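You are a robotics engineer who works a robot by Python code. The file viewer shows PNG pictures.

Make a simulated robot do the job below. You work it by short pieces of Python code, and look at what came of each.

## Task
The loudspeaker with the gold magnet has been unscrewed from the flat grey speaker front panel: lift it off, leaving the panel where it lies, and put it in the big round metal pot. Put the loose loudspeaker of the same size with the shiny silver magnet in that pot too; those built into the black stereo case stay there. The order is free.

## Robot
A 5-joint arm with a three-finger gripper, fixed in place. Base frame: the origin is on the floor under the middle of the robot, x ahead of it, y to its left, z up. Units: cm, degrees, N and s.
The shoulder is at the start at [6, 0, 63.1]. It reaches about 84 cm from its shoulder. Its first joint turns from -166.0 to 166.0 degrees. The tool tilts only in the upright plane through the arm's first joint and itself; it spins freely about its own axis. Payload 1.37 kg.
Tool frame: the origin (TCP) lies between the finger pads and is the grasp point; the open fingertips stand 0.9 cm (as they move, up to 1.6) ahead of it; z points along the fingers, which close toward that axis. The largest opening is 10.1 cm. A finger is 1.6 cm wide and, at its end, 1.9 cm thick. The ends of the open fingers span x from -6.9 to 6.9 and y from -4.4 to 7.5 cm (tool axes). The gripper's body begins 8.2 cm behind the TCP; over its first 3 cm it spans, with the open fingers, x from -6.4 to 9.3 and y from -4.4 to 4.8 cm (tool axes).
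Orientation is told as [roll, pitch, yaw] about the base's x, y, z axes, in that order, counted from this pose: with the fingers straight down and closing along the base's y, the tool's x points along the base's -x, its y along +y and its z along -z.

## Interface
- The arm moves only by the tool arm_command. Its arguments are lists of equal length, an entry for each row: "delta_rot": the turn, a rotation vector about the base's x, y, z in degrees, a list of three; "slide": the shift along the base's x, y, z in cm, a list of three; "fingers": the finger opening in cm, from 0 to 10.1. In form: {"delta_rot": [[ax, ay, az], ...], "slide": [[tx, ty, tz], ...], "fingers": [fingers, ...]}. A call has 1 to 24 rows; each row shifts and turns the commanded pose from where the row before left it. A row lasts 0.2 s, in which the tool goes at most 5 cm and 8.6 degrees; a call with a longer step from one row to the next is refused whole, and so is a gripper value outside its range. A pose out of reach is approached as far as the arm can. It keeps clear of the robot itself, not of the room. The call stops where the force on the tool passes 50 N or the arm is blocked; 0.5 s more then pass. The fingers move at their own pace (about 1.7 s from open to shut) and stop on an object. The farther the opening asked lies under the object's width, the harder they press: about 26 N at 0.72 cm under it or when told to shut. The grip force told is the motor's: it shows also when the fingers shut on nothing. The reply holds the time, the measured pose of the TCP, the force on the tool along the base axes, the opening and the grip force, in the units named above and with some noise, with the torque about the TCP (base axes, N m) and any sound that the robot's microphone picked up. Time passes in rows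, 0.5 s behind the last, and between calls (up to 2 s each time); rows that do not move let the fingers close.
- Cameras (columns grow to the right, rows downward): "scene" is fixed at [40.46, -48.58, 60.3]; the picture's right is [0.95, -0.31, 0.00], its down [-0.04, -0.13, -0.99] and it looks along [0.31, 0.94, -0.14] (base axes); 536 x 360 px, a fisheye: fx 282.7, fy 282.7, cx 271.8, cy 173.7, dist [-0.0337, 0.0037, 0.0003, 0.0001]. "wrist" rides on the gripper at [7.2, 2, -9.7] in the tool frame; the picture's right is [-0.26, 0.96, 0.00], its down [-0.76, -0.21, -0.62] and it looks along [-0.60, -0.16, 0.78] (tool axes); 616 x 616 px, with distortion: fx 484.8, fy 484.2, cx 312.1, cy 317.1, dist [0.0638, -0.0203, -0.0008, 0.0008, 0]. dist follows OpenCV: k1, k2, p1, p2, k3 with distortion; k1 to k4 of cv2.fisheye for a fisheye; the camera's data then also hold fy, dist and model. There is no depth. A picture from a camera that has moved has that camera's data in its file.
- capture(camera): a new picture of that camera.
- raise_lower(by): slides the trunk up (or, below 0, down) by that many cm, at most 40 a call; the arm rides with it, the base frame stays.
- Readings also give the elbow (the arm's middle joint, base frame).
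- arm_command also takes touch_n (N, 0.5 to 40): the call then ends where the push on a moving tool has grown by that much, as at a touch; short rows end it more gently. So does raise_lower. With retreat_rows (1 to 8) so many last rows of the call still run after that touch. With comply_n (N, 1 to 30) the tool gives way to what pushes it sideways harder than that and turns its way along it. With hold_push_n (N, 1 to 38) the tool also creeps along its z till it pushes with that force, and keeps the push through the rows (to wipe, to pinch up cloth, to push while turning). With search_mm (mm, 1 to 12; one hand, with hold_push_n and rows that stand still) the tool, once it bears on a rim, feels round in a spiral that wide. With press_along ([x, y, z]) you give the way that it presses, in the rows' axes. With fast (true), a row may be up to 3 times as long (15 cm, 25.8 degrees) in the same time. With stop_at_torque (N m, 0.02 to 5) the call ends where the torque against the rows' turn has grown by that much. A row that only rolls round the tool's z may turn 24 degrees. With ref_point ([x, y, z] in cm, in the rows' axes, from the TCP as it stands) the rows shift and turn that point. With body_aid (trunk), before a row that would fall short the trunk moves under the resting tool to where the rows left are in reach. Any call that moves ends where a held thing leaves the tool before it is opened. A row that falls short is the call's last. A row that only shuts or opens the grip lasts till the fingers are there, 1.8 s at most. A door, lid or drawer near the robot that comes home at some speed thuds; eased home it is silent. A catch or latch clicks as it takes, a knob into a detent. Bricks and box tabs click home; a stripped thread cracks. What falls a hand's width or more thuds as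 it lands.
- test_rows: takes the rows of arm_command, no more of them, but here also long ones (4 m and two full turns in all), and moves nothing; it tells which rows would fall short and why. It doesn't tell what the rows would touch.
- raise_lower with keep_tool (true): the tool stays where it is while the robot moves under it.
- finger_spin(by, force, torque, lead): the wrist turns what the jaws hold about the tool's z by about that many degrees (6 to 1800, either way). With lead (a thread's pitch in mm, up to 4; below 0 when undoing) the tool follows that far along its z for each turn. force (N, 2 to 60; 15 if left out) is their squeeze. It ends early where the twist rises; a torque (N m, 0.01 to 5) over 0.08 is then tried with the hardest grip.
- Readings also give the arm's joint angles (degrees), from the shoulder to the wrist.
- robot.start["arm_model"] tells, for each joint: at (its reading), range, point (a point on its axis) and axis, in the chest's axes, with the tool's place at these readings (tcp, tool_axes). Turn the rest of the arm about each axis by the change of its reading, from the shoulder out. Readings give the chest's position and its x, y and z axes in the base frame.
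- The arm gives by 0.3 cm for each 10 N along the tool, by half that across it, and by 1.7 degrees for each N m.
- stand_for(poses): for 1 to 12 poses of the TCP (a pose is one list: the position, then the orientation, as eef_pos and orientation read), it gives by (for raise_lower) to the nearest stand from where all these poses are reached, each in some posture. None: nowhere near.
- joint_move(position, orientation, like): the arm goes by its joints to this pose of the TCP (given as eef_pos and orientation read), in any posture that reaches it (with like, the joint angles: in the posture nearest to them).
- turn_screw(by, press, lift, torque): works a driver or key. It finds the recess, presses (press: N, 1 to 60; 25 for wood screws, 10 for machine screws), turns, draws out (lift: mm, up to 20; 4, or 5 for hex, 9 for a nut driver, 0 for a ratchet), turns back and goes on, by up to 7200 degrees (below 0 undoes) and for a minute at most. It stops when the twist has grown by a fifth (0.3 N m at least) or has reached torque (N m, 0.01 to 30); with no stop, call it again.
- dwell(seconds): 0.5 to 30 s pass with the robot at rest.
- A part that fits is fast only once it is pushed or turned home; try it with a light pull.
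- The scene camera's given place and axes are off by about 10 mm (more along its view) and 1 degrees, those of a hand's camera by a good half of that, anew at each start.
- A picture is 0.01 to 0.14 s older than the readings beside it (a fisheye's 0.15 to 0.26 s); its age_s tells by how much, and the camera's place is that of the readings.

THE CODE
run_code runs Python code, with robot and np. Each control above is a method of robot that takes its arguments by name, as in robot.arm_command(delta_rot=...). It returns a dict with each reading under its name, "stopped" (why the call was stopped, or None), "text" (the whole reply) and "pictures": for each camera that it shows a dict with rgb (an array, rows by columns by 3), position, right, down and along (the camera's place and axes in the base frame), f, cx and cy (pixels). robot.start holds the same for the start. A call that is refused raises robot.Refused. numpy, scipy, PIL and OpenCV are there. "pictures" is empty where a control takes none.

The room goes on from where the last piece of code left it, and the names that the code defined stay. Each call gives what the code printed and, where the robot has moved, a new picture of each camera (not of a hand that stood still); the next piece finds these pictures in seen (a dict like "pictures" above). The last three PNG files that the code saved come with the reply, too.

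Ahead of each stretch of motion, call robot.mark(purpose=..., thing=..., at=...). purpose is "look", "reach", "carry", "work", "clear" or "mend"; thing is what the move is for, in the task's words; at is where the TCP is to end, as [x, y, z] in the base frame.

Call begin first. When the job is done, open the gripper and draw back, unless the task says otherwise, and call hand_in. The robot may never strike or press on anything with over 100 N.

Request:
begin()

```text
The code runs in /workdir/runs/start0.
clock: 0.0
eef_pos: [31.07, 30.61, 38.15]
orientation: [-0.2, 0.0, 0.0]
ft_force: [-0.4, 0.4, 0.4]
torque: [-0.02, -0.01, -0.01]
width: 9.85
finger_force: 0.1
joint angles: [-50.8, 44.6, 0.0, 113.1, 0.0, 22.3, 50.8]
elbow: [22.58, 20.39, 84.85]
trunk travel left (down, up): [-3.0, 56.0]
chest position: [-0.0, 0.08, 63.04]
chest axes: [[1.0, -0.0002, 0.0003], [0.0002, 1.0, -0.0016], [-0.0003, 0.0016, 1.0]]
at 0 s; pictures: scene, wrist
```

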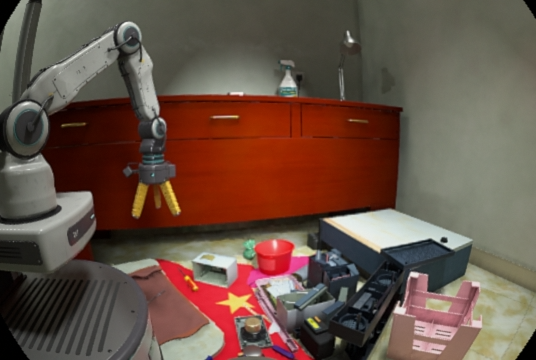

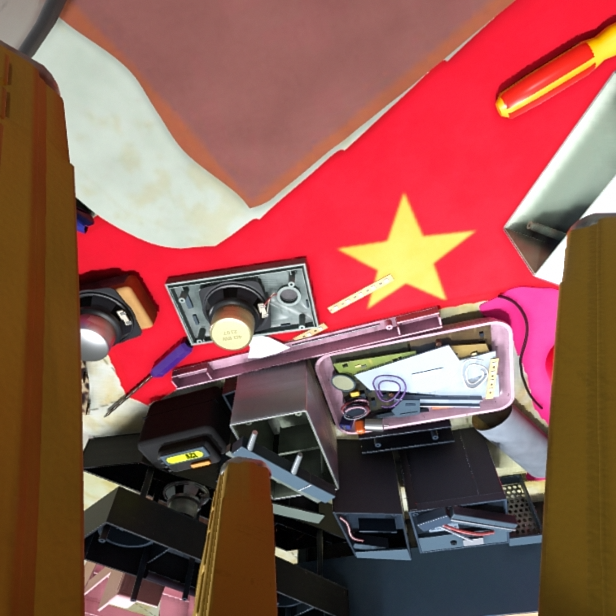

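```python
from PIL import Image
import cv2
s=robot.start
print(s.keys())
print(s['arm_model'])
for k,p in s['pictures'].items():
    print(k,{a:(b if a!='rgb' else b.shape) for a,b in p.items()})
sc=s['pictures']['scene']; w0=s['pictures']['wrist']
Image.fromarray(sc['rgb']).resize((1608,1080),Image.LANCZOS).save('a.png')
Image.fromarray(w0['rgb']).resize((1232,1232),Image.LANCZOS).save('b.png')
```

```text
dict_keys(['stopped', 'text', 'clock', 'eef_pos', 'orientation', 'ft_force', 'torque', 'width', 'finger_force', 'joint angles', 'elbow', 'trunk travel left (down, up)', 'chest position', 'chest axes', 'pictures', 'arm_model'])
{'at': [-50.76, 44.55, 0.0, 113.09, 0.0, 22.34, 50.77], 'range': [[-164.0, 164.0], [-84.0, 118.0], [0.0, 0.0], [2.0, 147.0], [0.0, 0.0], [-115.0, 115.0], [-172.0, 172.0]], 'point': [[6.02, -0.08, -15.63], [6.02, -0.1, 0.01], [10.52, 5.39, 7.23], [22.59, 20.14, 21.65], [26.67, 25.15, 15.2], [30.97, 30.45, -1.35], [30.97, 30.46, -8.35]], 'axis': [[-0.0003, 0.0016, -1.0], [-0.7745, 0.6326, 0.0013], [0.0, 0.0, 0.0], [-0.7745, 0.6326, 0.0013], [0.0, 0.0, 0.0], [-0.7745, 0.6326, 0.0013], [-0.0001, 0.0019, -1.0]], 'slides': [False, False, False, False, False, False, False], 'tcp': [30.97, 30.49, -24.84], 'tool_axes': [[-1.0, 0.0002, 0.0001], [0.0002, 1.0, 0.0019], [-0.0001, 0.0019, -1.0]]}
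scene {'position': array([ 40.46, -48.58,  60.3 ]), 'right': array([ 0.9502, -0.3116,  0.    ]), 'down': array([-0.0434, -0.1322, -0.9903]), 'along': array([ 0.3086,  0.941 , -0.1392]), 'f': 282.7, 'cx': 271.8, 'cy': 173.7, 'fy': 282.7, 'dist': array([-0.0337,  0.0037,  0.0003,  0.0001]), 'model': 'fisheye', 'age_s': 0.192, 'rgb': (360, 536, 3)}
wrist {'position': array([23.77, 32.77, 47.78]), 'right': array([ 0.2655,  0.9641, -0.0011]), 'down': array([ 0.7558, -0.2075,  0.6211]), 'along': array([ 0.5986, -0.1657, -0.7838]), 'f': 484.8, 'cx': 312.1, 'cy': 317.1, 'fy': 484.2, 'dist': array([ 0.0638, -0.0203, -0.0008,  0.0008,  0.    ]), 'model': 'radial', 'age_s': 0.126, 'rgb': (616, 616, 3)}
at 0 s; pictures: a.png, b.png
```

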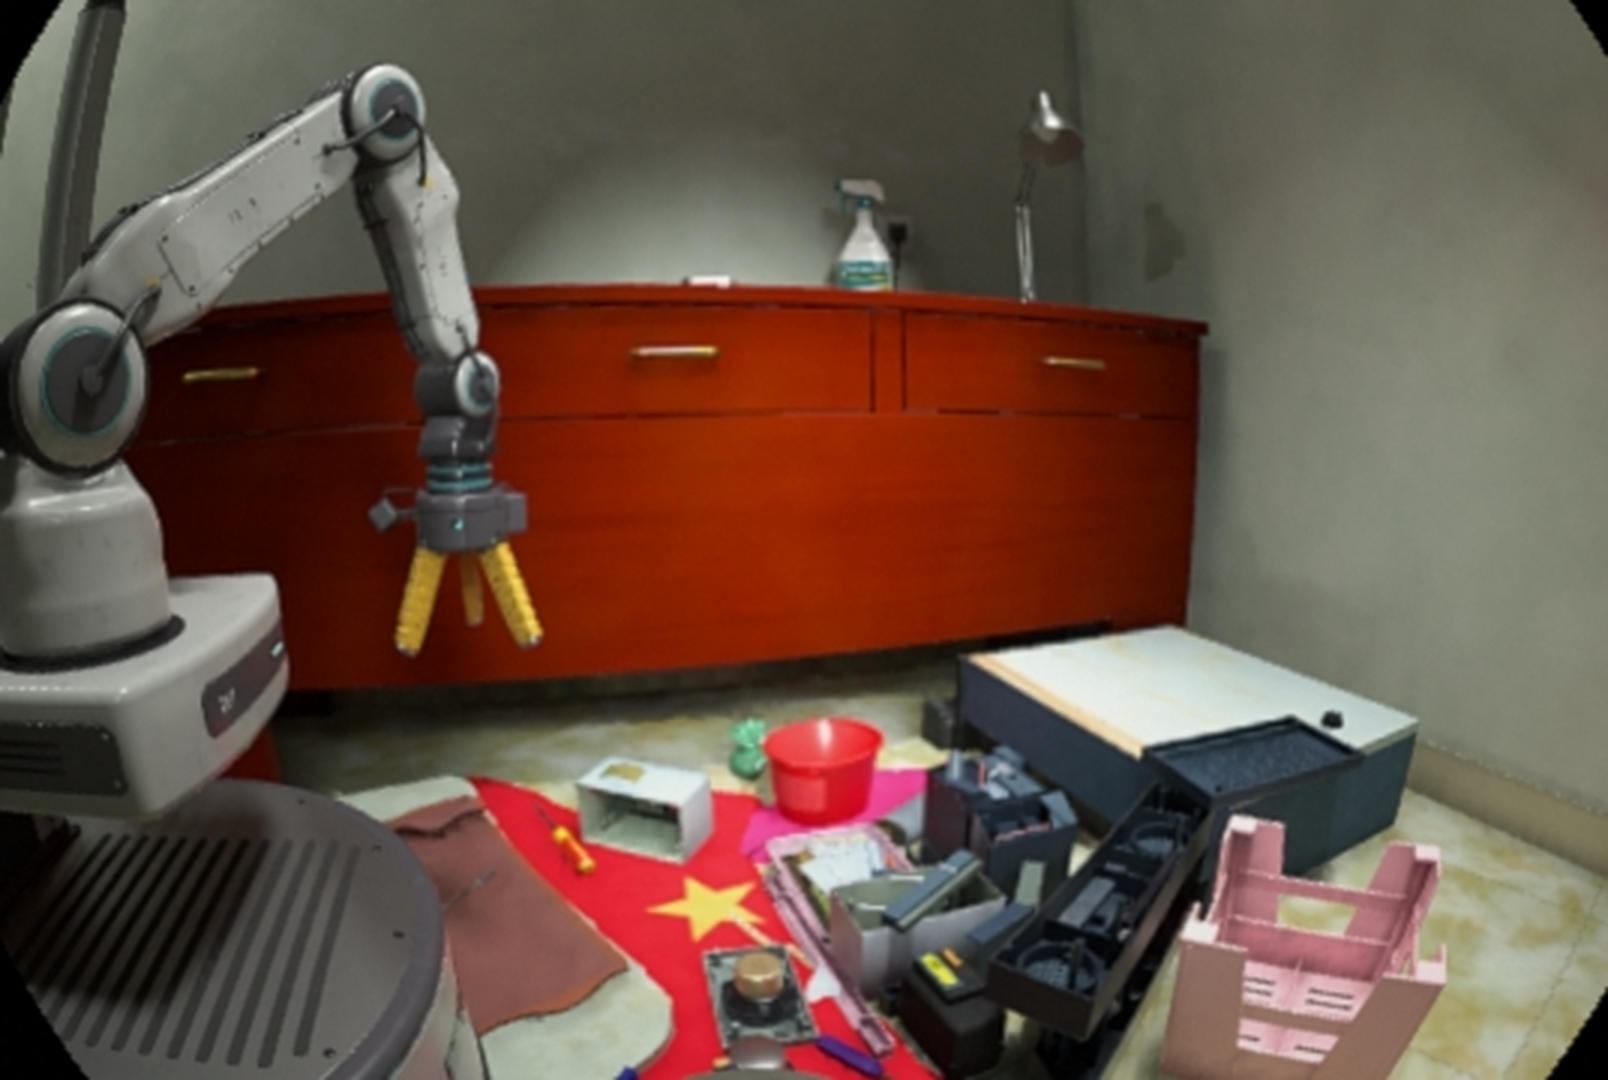

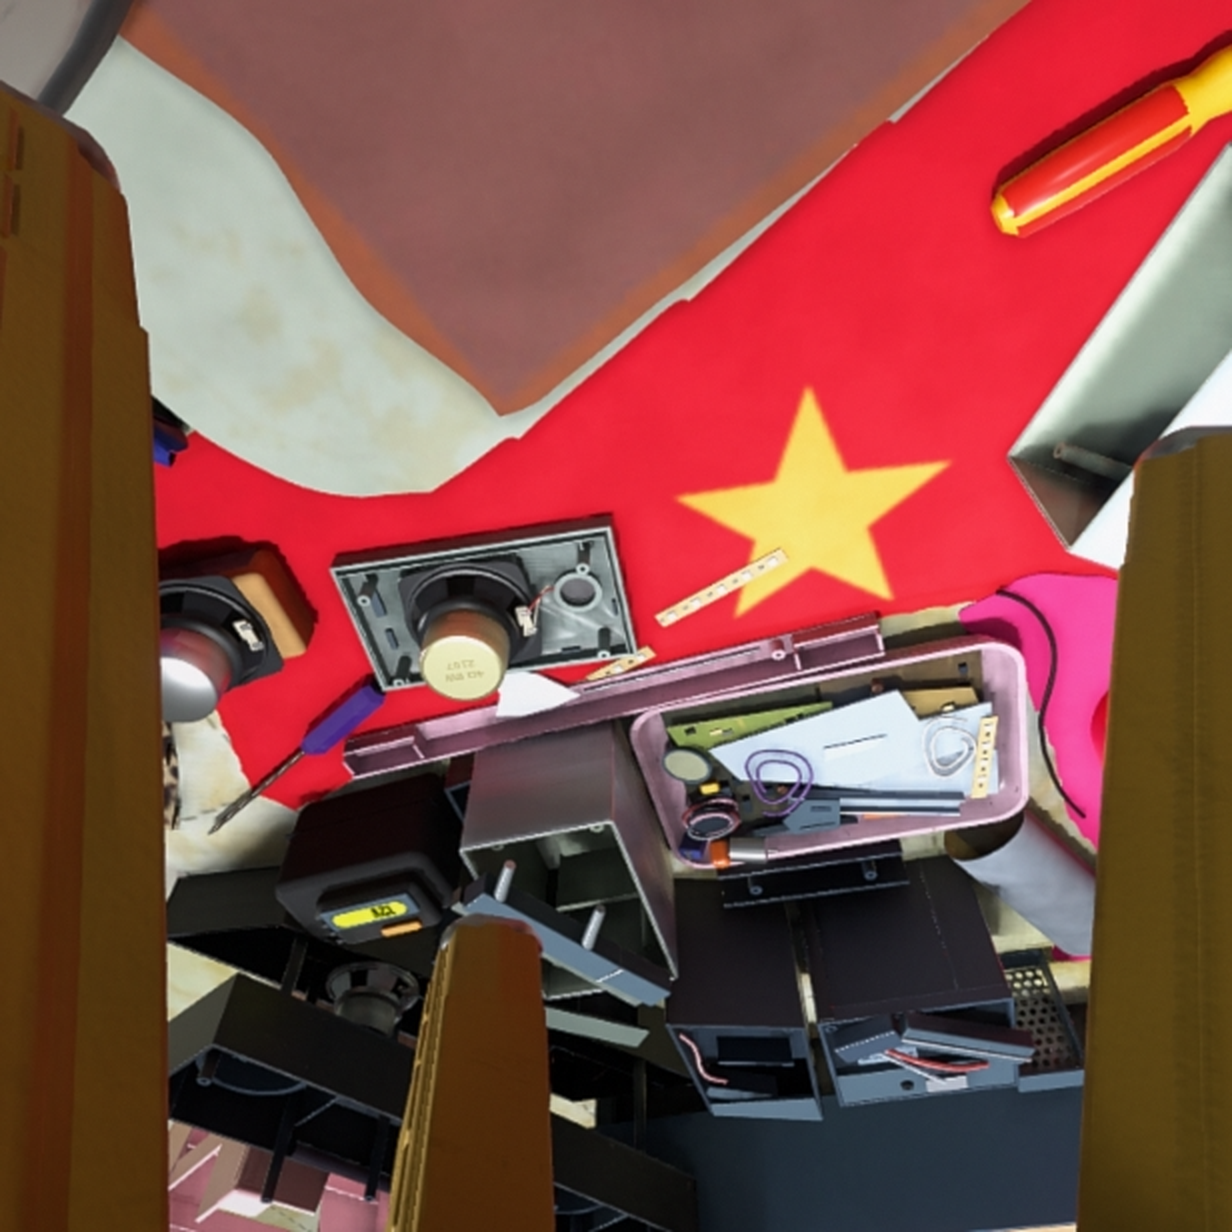

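```python
def K(p): return np.array([[p['f'],0,p['cx']],[0,p['fy'],p['cy']],[0,0,1.]])
def Rm(p): return np.array([p['right'],p['down'],p['along']]).T
def ray(p,u,v):
    pt=np.array([[[u,v]]],float)
    if p['model']=='fisheye': n=cv2.fisheye.undistortPoints(pt,K(p),np.array(p['dist'],float))[0,0]
    else: n=cv2.undistortPoints(pt,K(p),np.array(p['dist'],float))[0,0]
    d=Rm(p)@np.array([n[0],n[1],1]); return np.array(p['position'],float),d/np.linalg.norm(d)
def proj(p,X):
    X=np.atleast_2d(np.array(X,float)); c=(X-p['position'])@Rm(p)
    if p['model']=='fisheye': o,_=cv2.fisheye.projectPoints(c[:,None,:].copy(),np.zeros(3),np.zeros(3),K(p),np.array(p['dist'],float))
    else: o,_=cv2.projectPoints(c[:,None,:].copy(),np.zeros(3),np.zeros(3),K(p),np.array(p['dist'],float))
    return o[:,0,:]
def onz(p,u,v,z):
    o,d=ray(p,u,v); return o+d*(z-o[2])/d[2]
def tri(*obs):
    A=np.zeros((3,3));b=np.zeros(3);rs=[ray(*o) for o in obs]
    for o,d in rs:
        M=np.eye(3)-np.outer(d,d);A+=M;b+=M@o
    X=np.linalg.solve(A,b)
    return X.round(2),[round(float(np.linalg.norm(np.cross(X-o,d))),2) for o,d in rs]
def crop(p,box,k,name,gamma=1):
    im=p['rgb'].astype(float)/255
    im=(im**gamma*255).astype(np.uint8)
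    Image.fromarray(im).crop(box).resize(((box[2]-box[0])*k,(box[3]-box[1])*k),Image.BICUBIC).save(name)
print('gold top',tri((sc,252.7,321.5),(w0,231,333.5)))
print('star tip',tri((sc,215.5,303),(w0,404,192)))
print('panel corner',tri((sc,234.5,317),(w0,304.5,263.5)))
print('silver',tri((sc,252,350),(w0,91,344)))
for z in (0,10,15,20): print(z,onz(sc,258,357,z))
crop(sc,(190,290,330,360),10,'a.png')
crop(w0,(60,230,340,430),5,'b.png',0.7)
```

```text
gold top (array([55.05, 15.36,  8.  ]), [0.85, 0.85])
star tip (array([46.71, 36.33,  2.23]), [0.91, 0.91])
panel corner (array([51.31, 24.71,  3.56]), [0.91, 0.91])
silver (array([51.2 ,  1.62,  9.78]), [0.87, 0.87])
0 [55.10769264  8.53894038  0.        ]
10 [52.67855622 -0.93352071 10.        ]
15 [51.463988   -5.66975126 15.        ]
20 [ 50.24941979 -10.4059818   20.        ]
at 0 s; pictures: a.png, b.png
```

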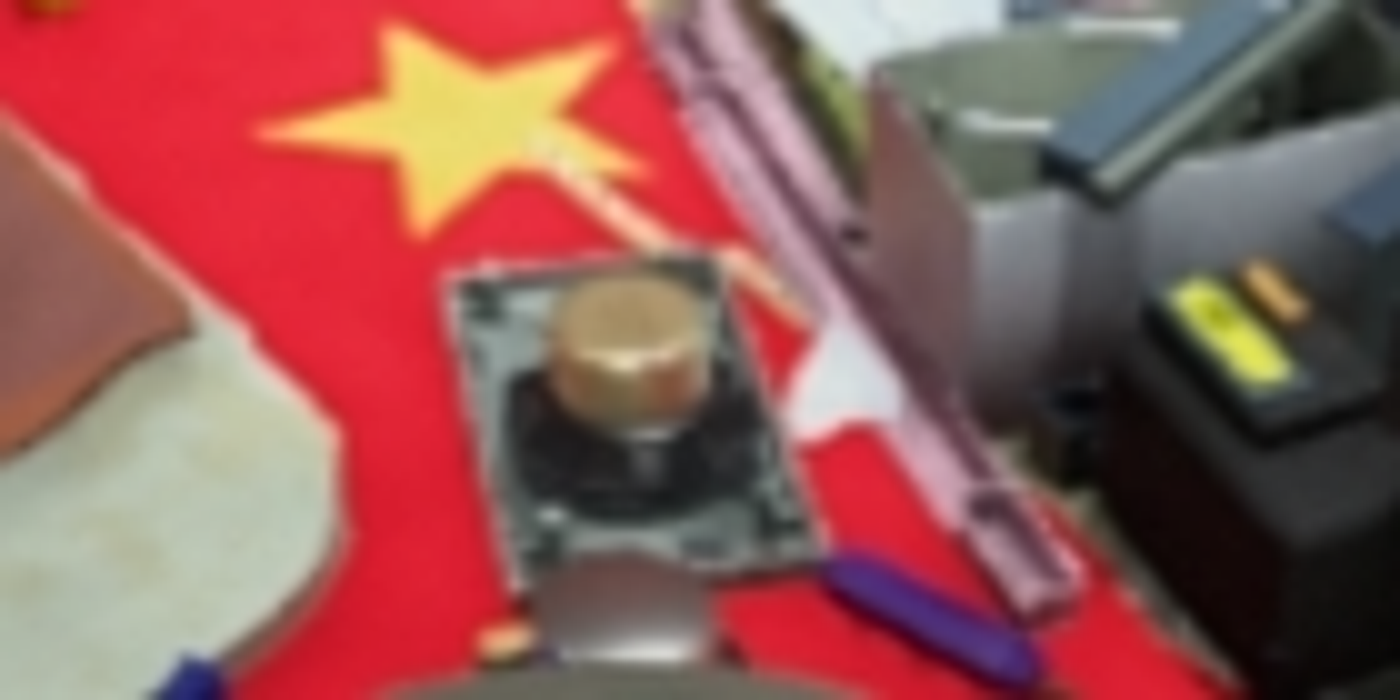

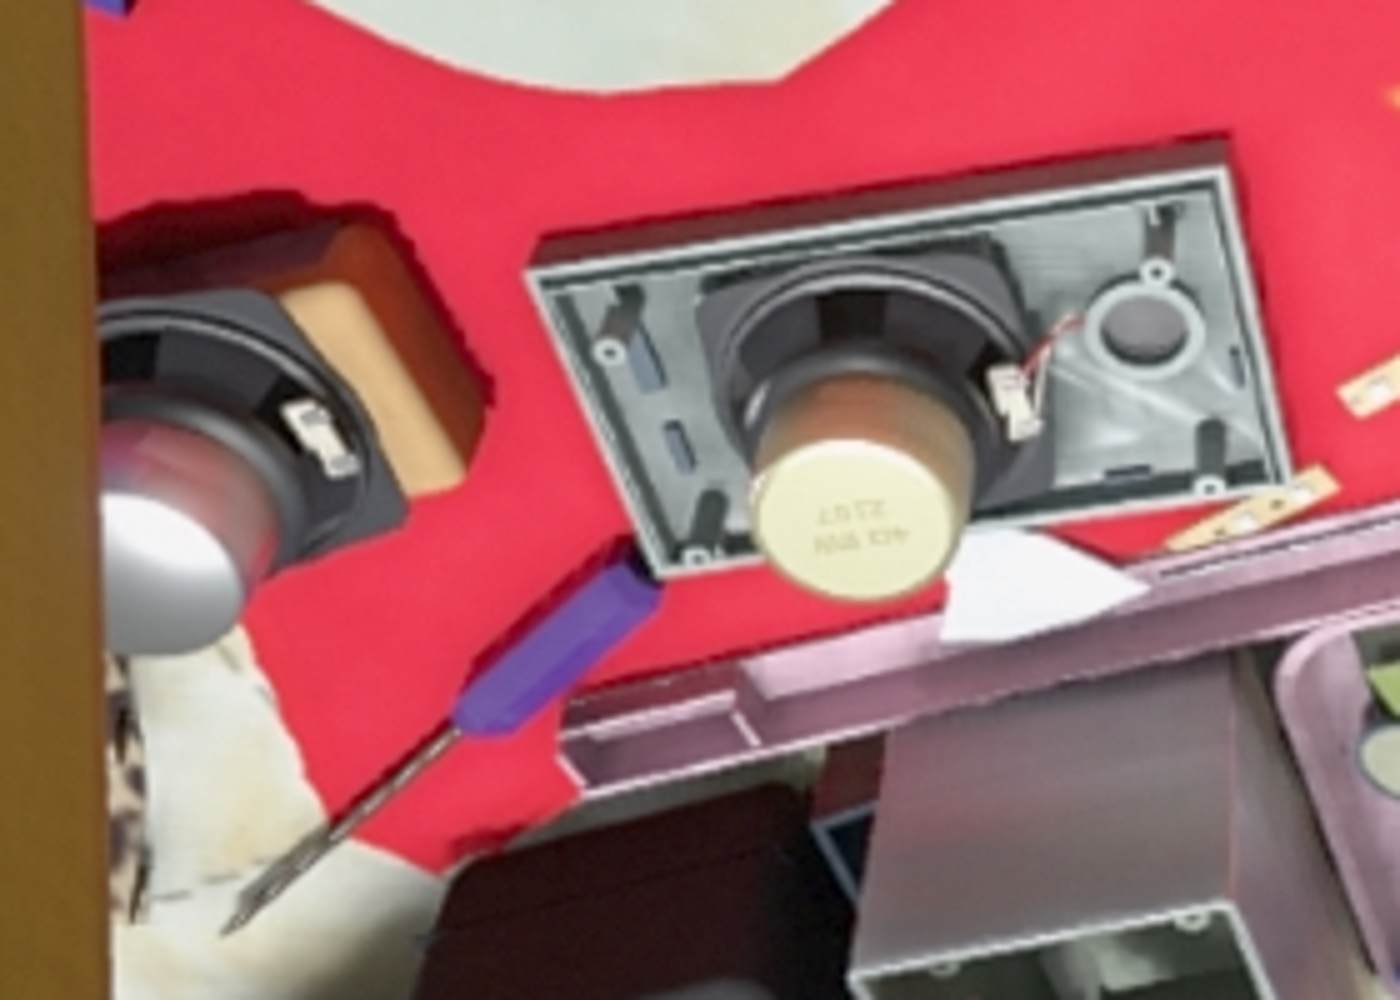

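```python
from scipy.spatial.transform import Rotation as Rot
last=robot.start
def show(r):
    print({k:r.get(k) for k in ('stopped','clock','eef_pos','orientation','ft_force','torque','width','finger_force','joint angles')})
    for l in r['text'].split('\n'):
        if 'sound' in l.lower() or 'heard' in l.lower(): print(l)
def plan(pts,yaw=None,f0=None,f1=None,step=3.5,rstep=7,ori=None):
    p0=np.array(last['eef_pos'],float)
    P=np.array([p0]+[np.array(p,float) for p in pts])
    if len(P)>2:   # round the corners
        for _ in range(3):
            Q=[P[0]]
            for i in range(1,len(P)-1):
                a,b,c=P[i-1],P[i],P[i+1]
                r=min(0.3*np.linalg.norm(a-b),0.3*np.linalg.norm(c-b),4)
                Q+= [b+(a-b)/np.linalg.norm(a-b)*r, b+(c-b)/np.linalg.norm(c-b)*r]
            P=np.array(Q+[P[-1]])
    L=np.r_[0,np.cumsum(np.linalg.norm(np.diff(P,axis=0),axis=1))]
    R0=Rot.from_euler('xyz',last['orientation'],degrees=True)
    if ori is not None: R1=ori
    elif yaw is not None: R1=Rot.from_euler('xyz',[0,0,yaw],degrees=True)
    else: R1=R0
    rv=(R1*R0.inv()).as_rotvec(degrees=True)
    need=max(L[-1]/step,np.linalg.norm(rv)/rstep)
    n=max(1,int(np.ceil(need)))
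    while True:
        w=np.array([min(1,(i+1)/2.5,(n-i)/2.5) for i in range(n)])
        if w.sum()/w.max()>=need: break
        n+=1
    t=np.r_[0,np.cumsum(w)]/w.sum()
    X=np.array([np.interp(t*L[-1],L,P[:,i]) for i in range(3)]).T
    if f1 is None: f1=f0
    return dict(delta_rot=[(rv*d).tolist() for d in np.diff(t)],slide=np.diff(X,axis=0).tolist(),fingers=[float(f0+(f1-f0)*x) for x in t[1:]])
def go(rows,**kw):
    global last
    last=robot.arm_command(**rows,**kw); show(last); return last
print(robot.stand_for(poses=[[55,15,5,0,0,-65],[51,1,7,0,0,-65],[48,-22,6,0,0,-90],[48,-22,35,0,0,-90]])['text'])
rows=plan([[50,18.5,33]],yaw=-68,f0=10.1)
print(len(rows['slide']),robot.test_rows(**rows)['text'])
robot.mark(purpose='reach',thing='loudspeaker with the gold magnet',at=[50,18.5,33])
go(rows)
```

```text
by: None
12 every row is in reach
{'stopped': None, 'clock': 2.8, 'eef_pos': [49.77, 18.56, 32.92], 'orientation': [0.0, -0.1, -67.8], 'ft_force': [0.3, -0.5, -0.8], 'torque': [0.03, 0.01, 0.05], 'width': 9.85, 'finger_force': 0.0, 'joint angles': [-22.8, 59.7, 0.0, 89.1, 0.0, 31.2, 90.7]}
at 3 s; pictures: scene, wrist
```

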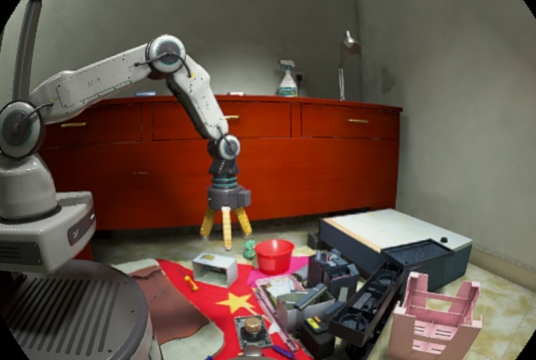

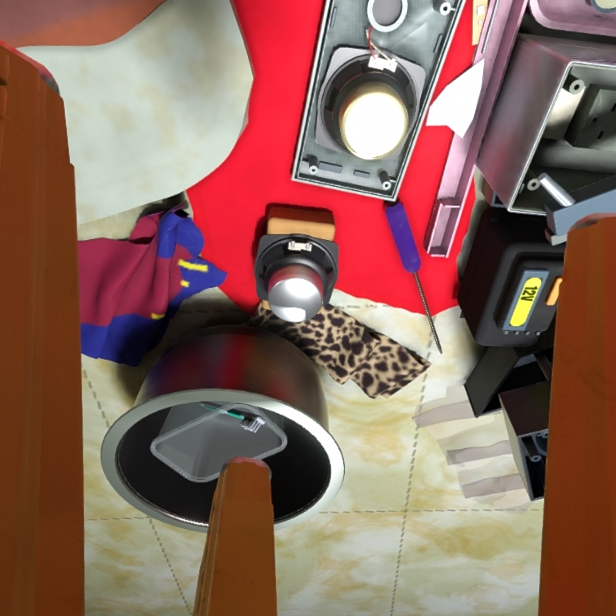

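```python
w1=seen['wrist']; sc1=seen['scene']
print({a:b for a,b in w1.items() if a!='rgb'})
crop(w1,(90,310,360,540),5,'a.png',0.6)
crop(w1,(280,0,480,210),6,'b.png',1)
crop(w1,(230,190,370,340),8,'c.png',0.7)
```

```text
{'position': array([48.98, 26.01, 42.42]), 'right': array([9.930e-01, 1.178e-01, 9.000e-04]), 'down': array([ 0.0917, -0.7777,  0.6219]), 'along': array([ 0.074 , -0.6175, -0.7831]), 'f': 484.8, 'cx': 312.1, 'cy': 317.1, 'fy': 484.2, 'dist': array([ 0.0638, -0.0203, -0.0008,  0.0008,  0.    ]), 'model': 'radial', 'age_s': 0.133}
at 3 s; pictures: a.png, b.png, c.png
```

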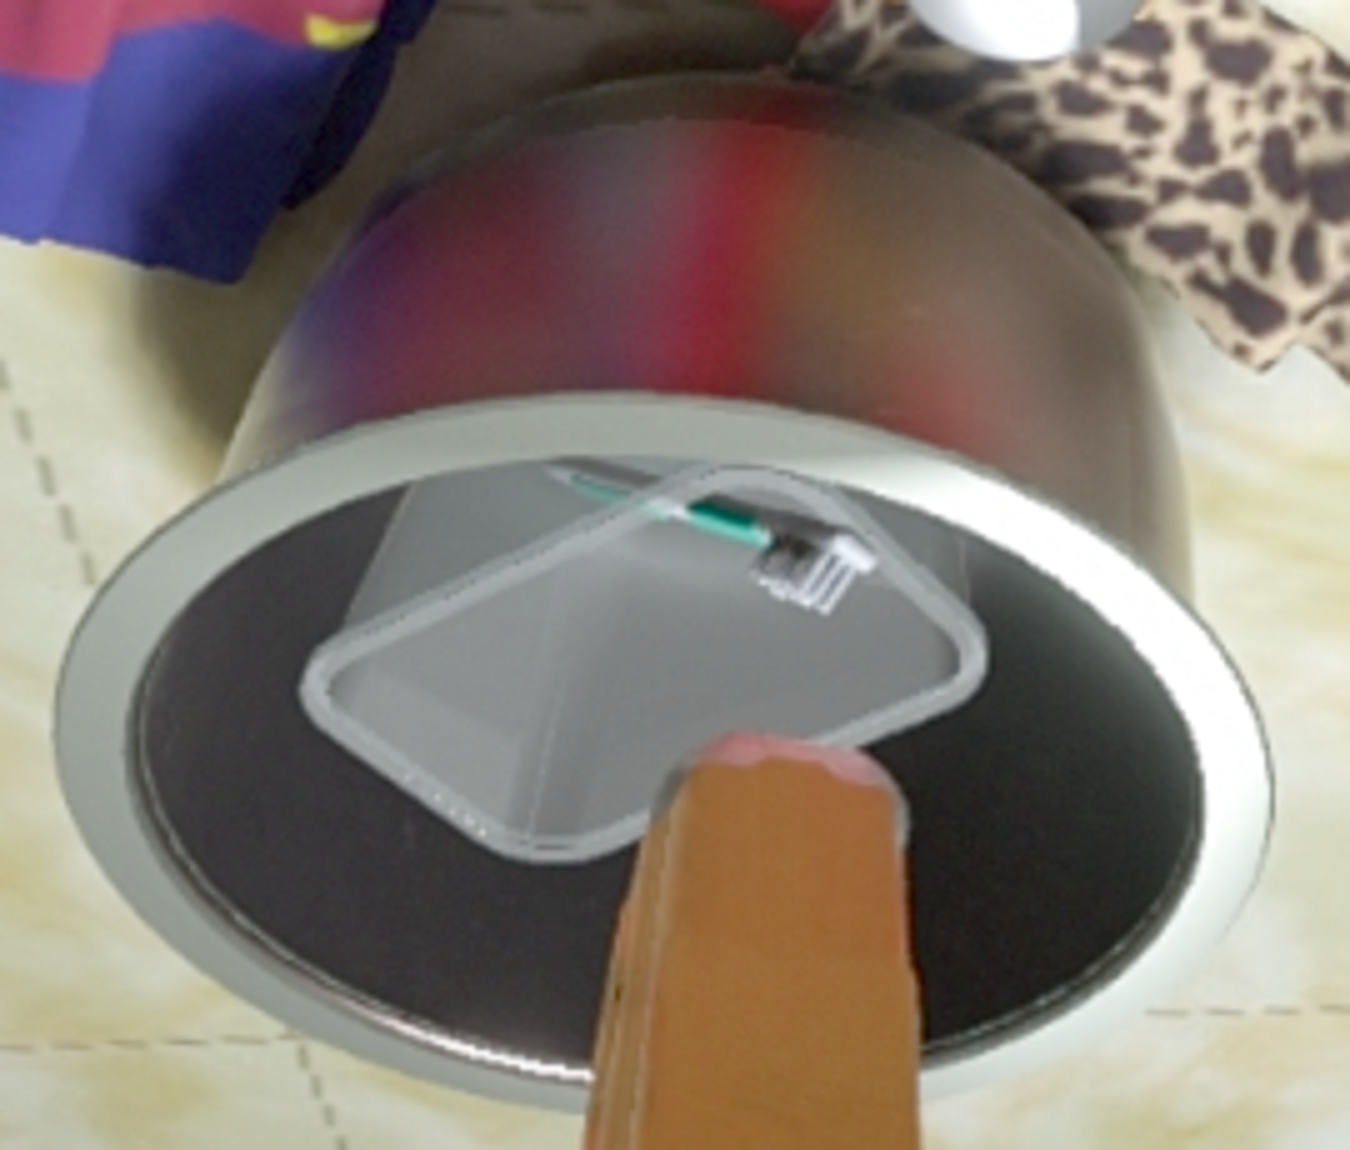

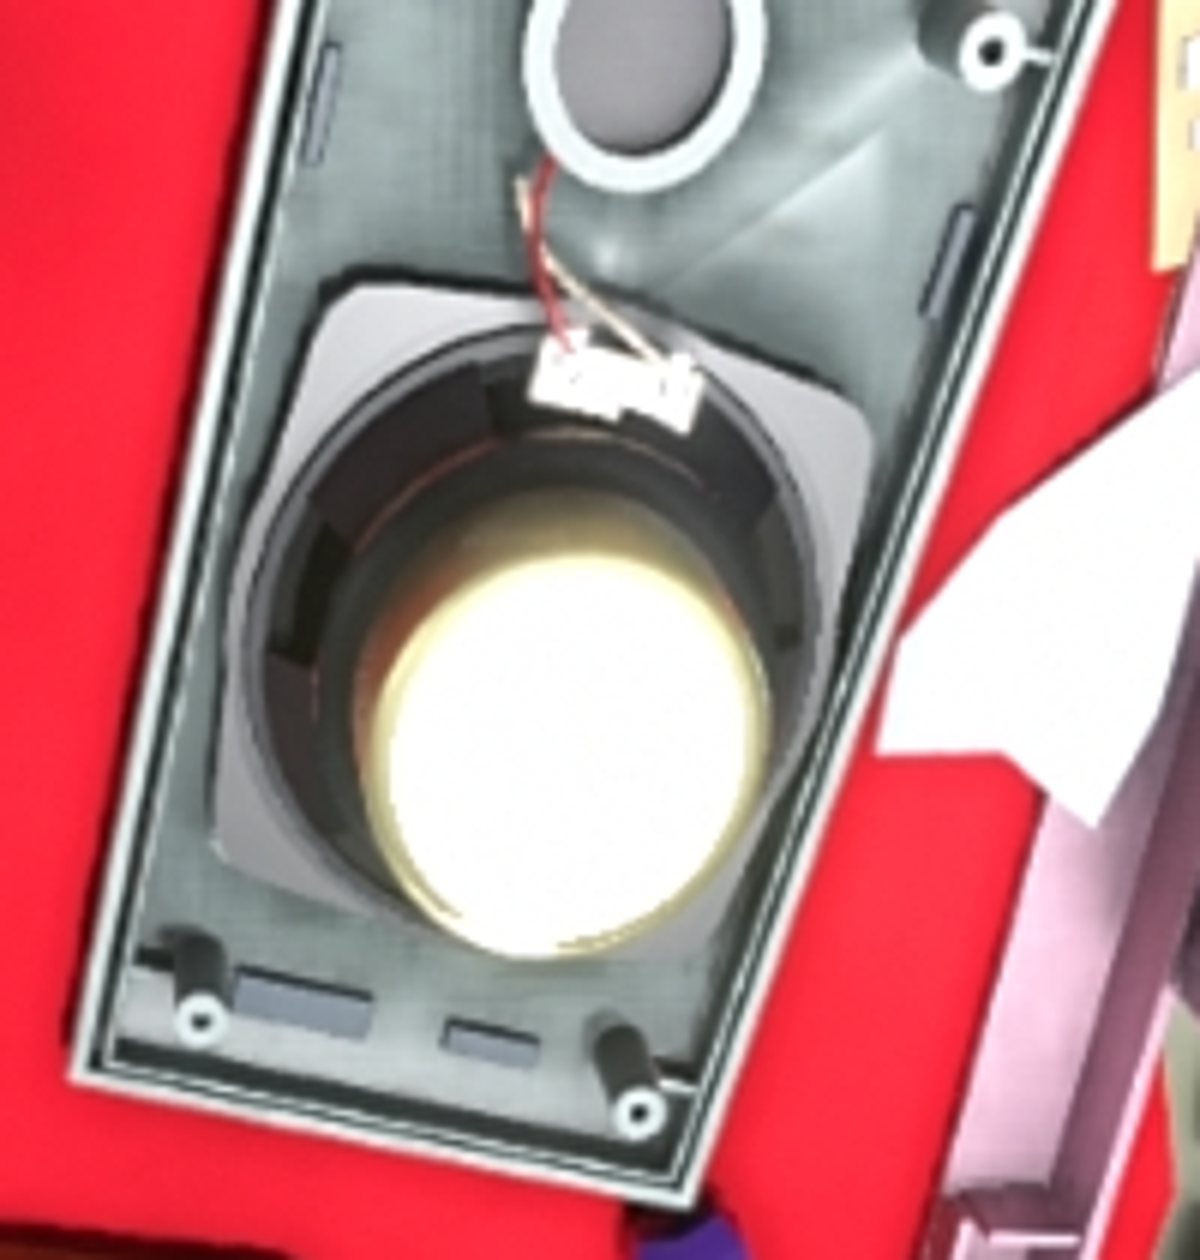

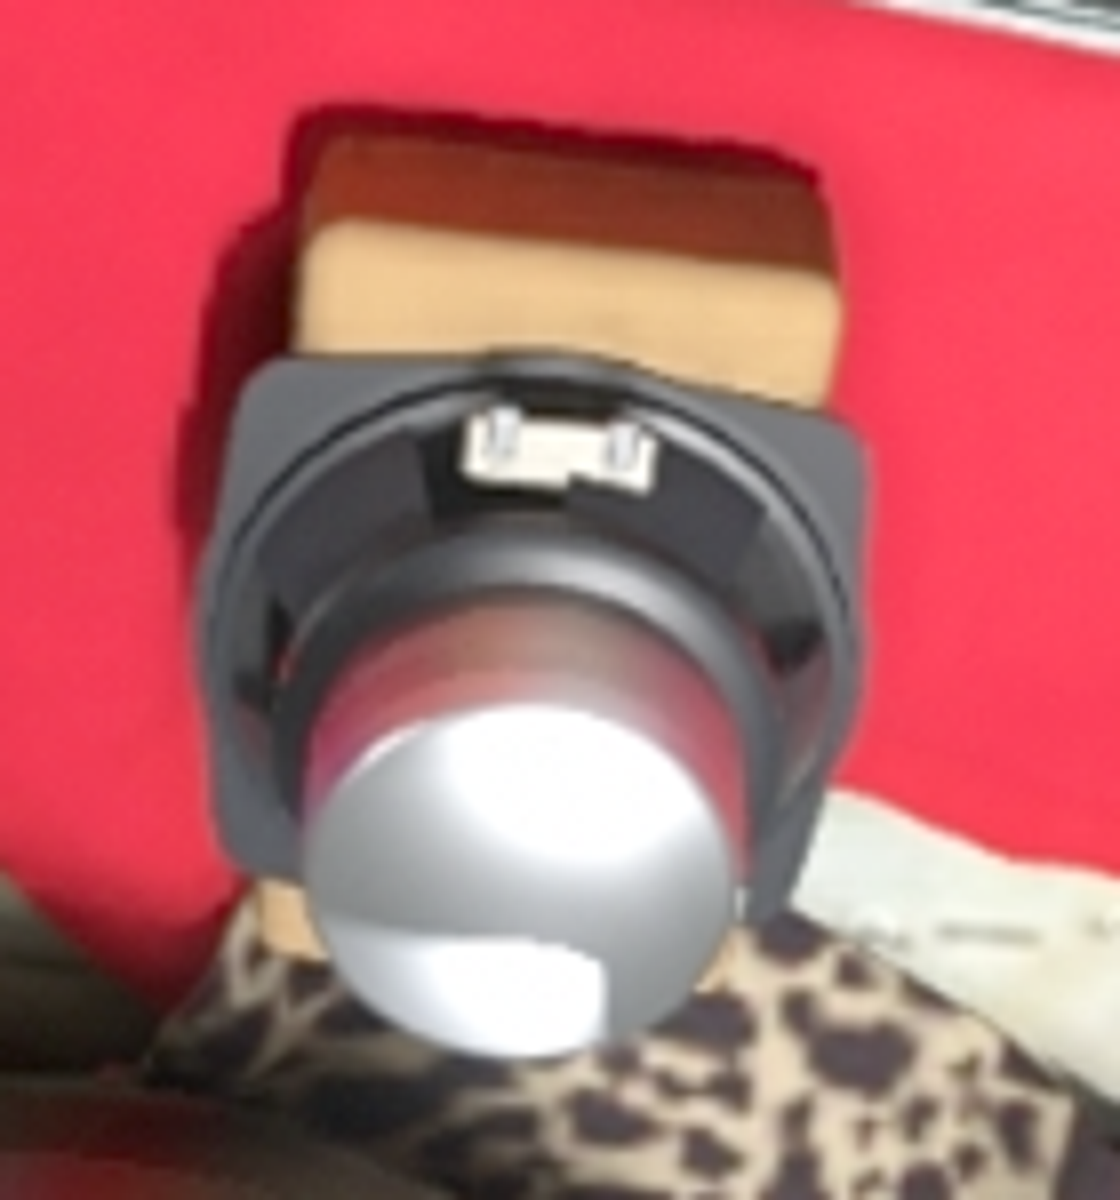

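```python
from scipy.optimize import least_squares
def cp(box,k,x,y): return (box[0]+(x+.5)/k-.5, box[1]+(y+.5)/k-.5)
A0=lambda x,y:(w0,)+cp((60,230),5,x,y)
B1=lambda x,y:(w1,)+cp((280,0),6,x,y)
C1=lambda x,y:(w1,)+cp((230,190),8,x,y)
P1=lambda x,y:(w1,)+cp((90,310),5,x,y)
print('gold',tri(A0(856,521),B1(568,755)))
print('post1',tri(A0(610,352),B1(201,1019)))
print('post2',tri(A0(695,560),B1(638,1112)))
print('post3',tri(A0(1210,487),B1(991,51)))
print('corner',tri(A0(527,270),B1(70,1080)),tri(A0(662,578),B1(695,1208)))
print('silver',tri(A0(150,574),C1(520,880)))
print('driver tip',tri(A0(222,932),(w1,440,352)))
def circ(P):
    P=np.array(P)[:,:2]
    r=least_squares(lambda c:np.linalg.norm(P-c[:2],axis=1)-c[2],np.r_[P.mean(0),5])
    return r.x.round(2),np.abs(r.fun).max().round(2)
g1=[B1(*q) for q in [(580,552),(765,730),(540,960),(372,770),(440,610),(715,620),(710,880),(425,905)]]
g0=[A0(*q) for q in [(845,440),(957,525),(868,602),(752,515)]]
for z in (6,7,8): print('gold',z,circ([onz(*q,z) for q in g1]),circ([onz(*q,z) for q in g0]))
s1=[C1(*q) for q in [(520,703),(737,890),(520,1057),(303,870)]]
for z in (8,9,10): print('silver',z,circ([onz(*q,z) for q in s1]))
rim=[P1(*q) for q in [(55,720),(100,590),(220,485),(400,415),(650,392),(900,430),(1100,520),(1230,650),(1273,800),(1220,940),(1080,1040),(930,1095),(570,1110),(350,1050),(170,935),(85,840)]]
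rin=[P1(*q) for q in [(130,725),(200,590),(400,487),(650,455),(900,505),(1100,610),(1203,800),(1130,960),(930,1055),(570,1080),(350,1005),(190,870)]]
for z in (12,14,15,16,18,20): print('rim',z,circ([onz(*q,z) for q in rim]),circ([onz(*q,z) for q in rin]),onz(sc,*cp((190,290),10,630,660),z).round(1))
bot=[P1(*q) for q in [(400,185),(500,120),(600,85),(700,72),(850,88),(950,125),(1050,200)]]
for z in (0,1,2,3): print('bot',z,circ([onz(*q,z) for q in bot]))
tub=[P1(*q) for q in [(270,680),(755,435),(1020,675),(545,885)]]
for z in (6,8,10,12,14):
    T=np.array([onz(*q,z) for q in tub]); print('tub',z,T[:,:2].round(1).tolist(),np.linalg.norm(T-np.roll(T,1,0),axis=1).round(1))
for z in (1,2): print('frame',[onz(*B1(*q),z).round(1) for q in [(335,275),(885,405),(205,865)]])
for z in (3,4): print('frameS',[onz(*C1(*q),z).round(1) for q in [(250,355),(875,420),(210,870)]])
for p in ([55,15,5,0,0,-65],[51,1,7,0,0,-65],[45,-15,6,0,0,-90],[45,-15,30,0,0,-90]): print(p,robot.stand_for(poses=[p])['text'])
print(robot.test_rows(delta_rot=[[0,0,0]]*2,slide=[[5.5,-3,-15],[0,0,-13]],fingers=[8,8])['text'])
```

```text
gold (array([54.49, 15.47,  7.45]), [0.37, 0.37])
post1 (array([50.8 , 10.66,  4.31]), [0.36, 0.36])
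post2 (array([56.88, 10.07,  4.42]), [0.39, 0.39])
post3 (array([58.02, 22.36,  4.47]), [0.32, 0.32])
corner (array([49.15,  9.04,  2.82]), [0.31, 0.31]) (array([58.35,  8.19,  2.93]), [0.33, 0.33])
silver (array([50.39,  1.47,  9.41]), [0.17, 0.17])
driver tip (array([67.45, -9.11,  2.6 ]), [0.35, 0.35])
gold 6 (array([54.79, 15.31,  2.35]), np.float64(0.07)) (array([55.63, 14.4 ,  2.35]), np.float64(0.06))
gold 7 (array([54.63, 15.6 ,  2.28]), np.float64(0.06)) (array([54.87, 14.84,  2.29]), np.float64(0.05))
gold 8 (array([54.47, 15.9 ,  2.22]), np.float64(0.06)) (array([54.1 , 15.28,  2.24]), np.float64(0.05))
silver 8 (array([50.48,  0.56,  2.41]), np.float64(0.02))
silver 9 (array([50.43,  1.3 ,  2.34]), np.float64(0.02))
silver 10 (array([50.39,  2.04,  2.27]), np.float64(0.02))
rim 12 (array([ 45.17, -19.83,  12.72]), np.float64(0.22)) (array([ 45.17, -19.98,  11.15]), np.float64(0.27)) [51.1 -2.  12. ]
rim 14 (array([ 45.42, -16.81,  11.88]), np.float64(0.2)) (array([ 45.42, -16.95,  10.42]), np.float64(0.26)) [50.7 -3.9 14. ]
rim 15 (array([ 45.54, -15.31,  11.46]), np.float64(0.19)) (array([ 45.55, -15.44,  10.05]), np.float64(0.25)) [50.5 -4.9 15. ]
rim 16 (array([ 45.67, -13.8 ,  11.05]), np.float64(0.19)) (array([ 45.67, -13.93,   9.68]), np.float64(0.24)) [50.3 -5.9 16. ]
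rim 18 (array([ 45.92, -10.79,  10.21]), np.float64(0.17)) (array([ 45.92, -10.91,   8.95]), np.float64(0.22)) [49.8 -7.8 18. ]
rim 20 (array([46.17, -7.77,  9.37]), np.float64(0.16)) (array([46.17, -7.88,  8.22]), np.float64(0.2)) [49.4 -9.7 20. ]
bot 0 (array([ 45.15, -19.14,   9.7 ]), np.float64(0.09))
bot 1 (array([ 45.24, -18.07,   9.47]), np.float64(0.09))
bot 2 (array([ 45.33, -17.01,   9.24]), np.float64(0.09))
bot 3 (array([ 45.42, -15.94,   9.01]), np.float64(0.09))
tub 6 [[34.7, -24.7], [45.9, -14.7], [52.5, -22.5], [41.0, -32.7]] [10.2 15.  10.2 15.4]
tub 8 [[35.5, -21.9], [46.1, -12.5], [52.3, -19.8], [41.4, -29.5]] [ 9.7 14.2  9.6 14.5]
tub 10 [[36.2, -19.1], [46.3, -10.3], [52.1, -17.2], [41.9, -26.2]] [ 9.1 13.4  9.1 13.7]
tub 12 [[37.0, -16.3], [46.4, -8.0], [51.9, -14.5], [42.3, -23.0]] [ 8.5 12.5  8.5 12.8]
tub 14 [[37.8, -13.5], [46.6, -5.8], [51.7, -11.9], [42.7, -19.8]] [ 8.  11.7  8.  12. ]
frame [array([51.6, 19.2,  1. ]), array([58.7, 18.6,  1. ]), array([50.8, 11.9,  1. ])]
frame [array([51.5, 19.4,  2. ]), array([58.5, 18.8,  2. ]), array([50.8, 12.3,  2. ])]
frameS [array([46.9,  4. ,  3. ]), array([54.1,  4. ,  3. ]), array([46.8, -3.3,  3. ])]
frameS [array([47. ,  4.6,  4. ]), array([54. ,  4.6,  4. ]), array([46.8, -2.6,  4. ])]
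[55, 15, 5, 0, 0, -65] by: None
[51, 1, 7, 0, 0, -65] by: 0.0
[45, -15, 6, 0, 0, -90] by: 0.0
[45, -15, 30, 0, 0, -90] by: 0.0
would fall short: row 2 (row 2: the arm is stretched; short by 3.1 cm and 0.0 degrees; no clear posture reaches the last pose from here; with body_aid the robot looks for a place from which the rows are in reach)
at 3 s; pictures: scene, wrist
```

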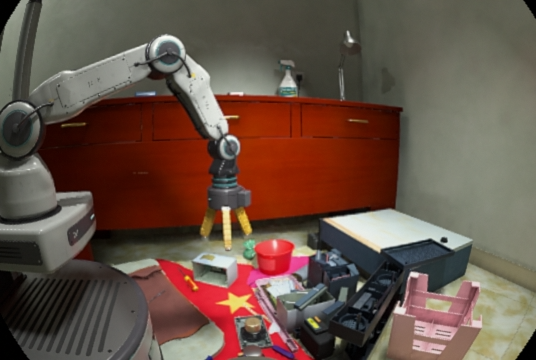

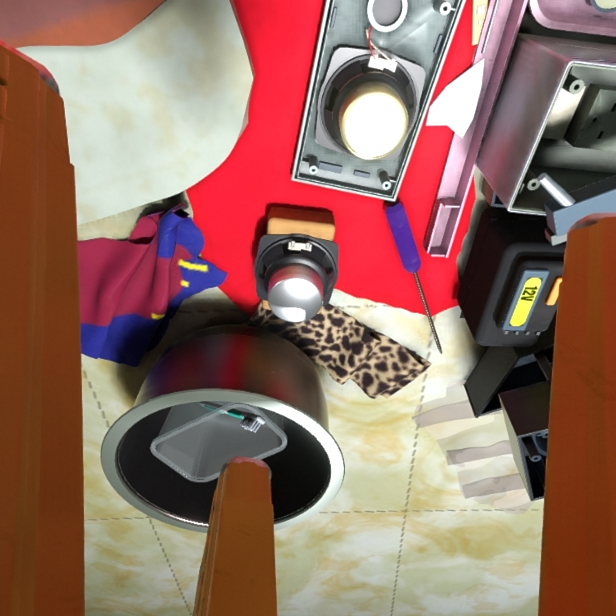

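```python
def lean(p,yaw,tilt):
    a=np.arctan2(p[1],p[0]-6.02)
    ax=np.array([np.sin(a),-np.cos(a),0])   # fingers point outward
    return Rot.from_rotvec(ax*tilt,degrees=True)*Rot.from_euler('z',yaw,degrees=True)
G=np.array([54.6,15.5,6.0])
for t in (0,1,2,3,4):
    R=lean(G,-68,t); print(t,R.apply([0,0,-1]).round(3),robot.stand_for(poses=[list(G-[0,0,.5])+list(R.as_euler('xyz',degrees=True))])['text'])
R=lean(G,-68,2.5); zt=R.apply([0,0,-1]); pre=G-zt*8.5
robot.mark(purpose='reach',thing='loudspeaker with the gold magnet',at=pre.round(1).tolist())
last=robot.raise_lower(by=-2.9); show(last); print(last['trunk travel left (down, up)'])
w1b=robot.capture(camera='wrist')['pictures']['wrist']
rows=plan([pre],ori=R,f0=9.85,f1=7.6)
t=robot.test_rows(**rows)['text'];print(t)
if 'every row' in t: go(rows); print(last['trunk travel left (down, up)'])
```

```text
0 [ 0.  0. -1.] by: None
1 [ 0.017  0.005 -1.   ] by: None
2 [ 0.033  0.011 -0.999] by: None
3 [ 0.05   0.016 -0.999] by: None
4 [ 0.066  0.021 -0.998] by: None
{'stopped': None, 'clock': 3.8, 'eef_pos': [49.93, 18.64, 30.05], 'orientation': [0.1, -0.1, -67.7], 'ft_force': [-0.4, 0.7, 0.4], 'torque': [0.0, -0.03, -0.01], 'width': 9.85, 'finger_force': 0.1, 'joint angles': [-22.9, 59.8, 0.0, 89.0, 0.0, 31.1, 90.7]}
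[-0.1, 58.9]
every row is in reach
{'stopped': None, 'clock': 5.5, 'eef_pos': [54.11, 15.28, 14.34], 'orientation': [2.4, -0.2, -68.4], 'ft_force': [0.4, 0.6, 0.0], 'torque': [0.02, 0.0, 0.03], 'width': 7.45, 'finger_force': 2.1, 'joint angles': [-17.6, 85.4, 0.0, 66.3, 0.0, 25.9, 86.0]}
[-0.1, 58.9]
at 6 s; pictures: scene, wrist
```

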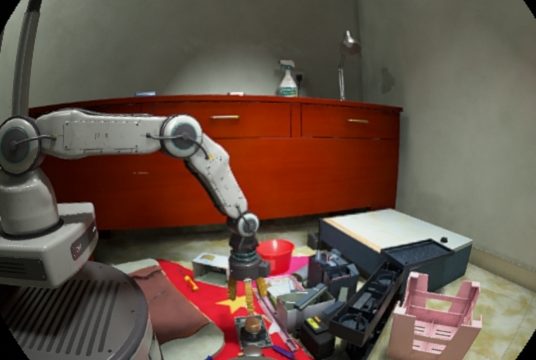

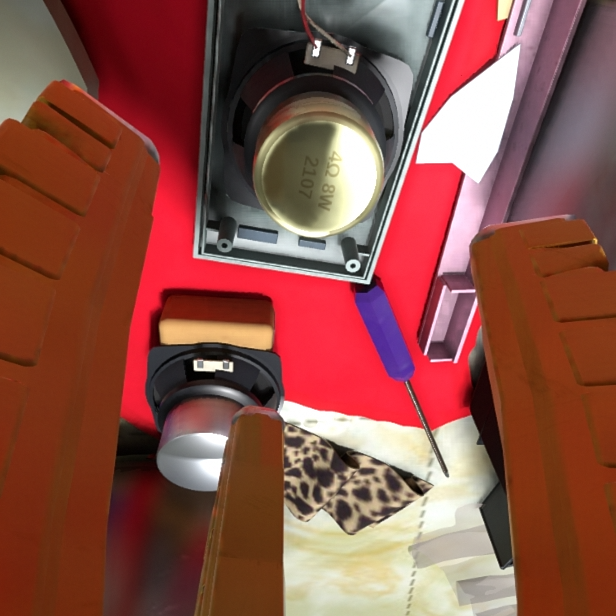

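```python
w2=seen['wrist']; r2=last
print({a:b for a,b in w2.items() if a!='rgb'})
crop(w2,(180,10,440,300),5,'a.png',0.7)
crop(w2,(130,280,330,510),5,'b.png',0.7)
for t in (2.5,4,5,6,8):
    for z in (6,5.3):
        rows=plan([[54.6,15.5,z]],ori=lean(G,-68,t),f0=7.6)
        print(t,z,robot.test_rows(**rows)['text'])
```

```text
{'position': array([52.98, 22.59, 24.06]), 'right': array([0.9931, 0.1094, 0.0401]), 'down': array([ 0.0618, -0.786 ,  0.6152]), 'along': array([ 0.0989, -0.6086, -0.7874]), 'f': 484.8, 'cx': 312.1, 'cy': 317.1, 'fy': 484.2, 'dist': array([ 0.0638, -0.0203, -0.0008,  0.0008,  0.    ]), 'model': 'radial', 'age_s': 0.116}
2.5 6 every row is in reach
2.5 5.3 every row is in reach
4 6 every row is in reach
4 5.3 every row is in reach
5 6 every row is in reach
5 5.3 every row is in reach
6 6 every row is in reach
6 5.3 every row is in reach
8 6 every row is in reach
8 5.3 every row is in reach
at 6 s; pictures: scene, wrist, a.png, b.png
```

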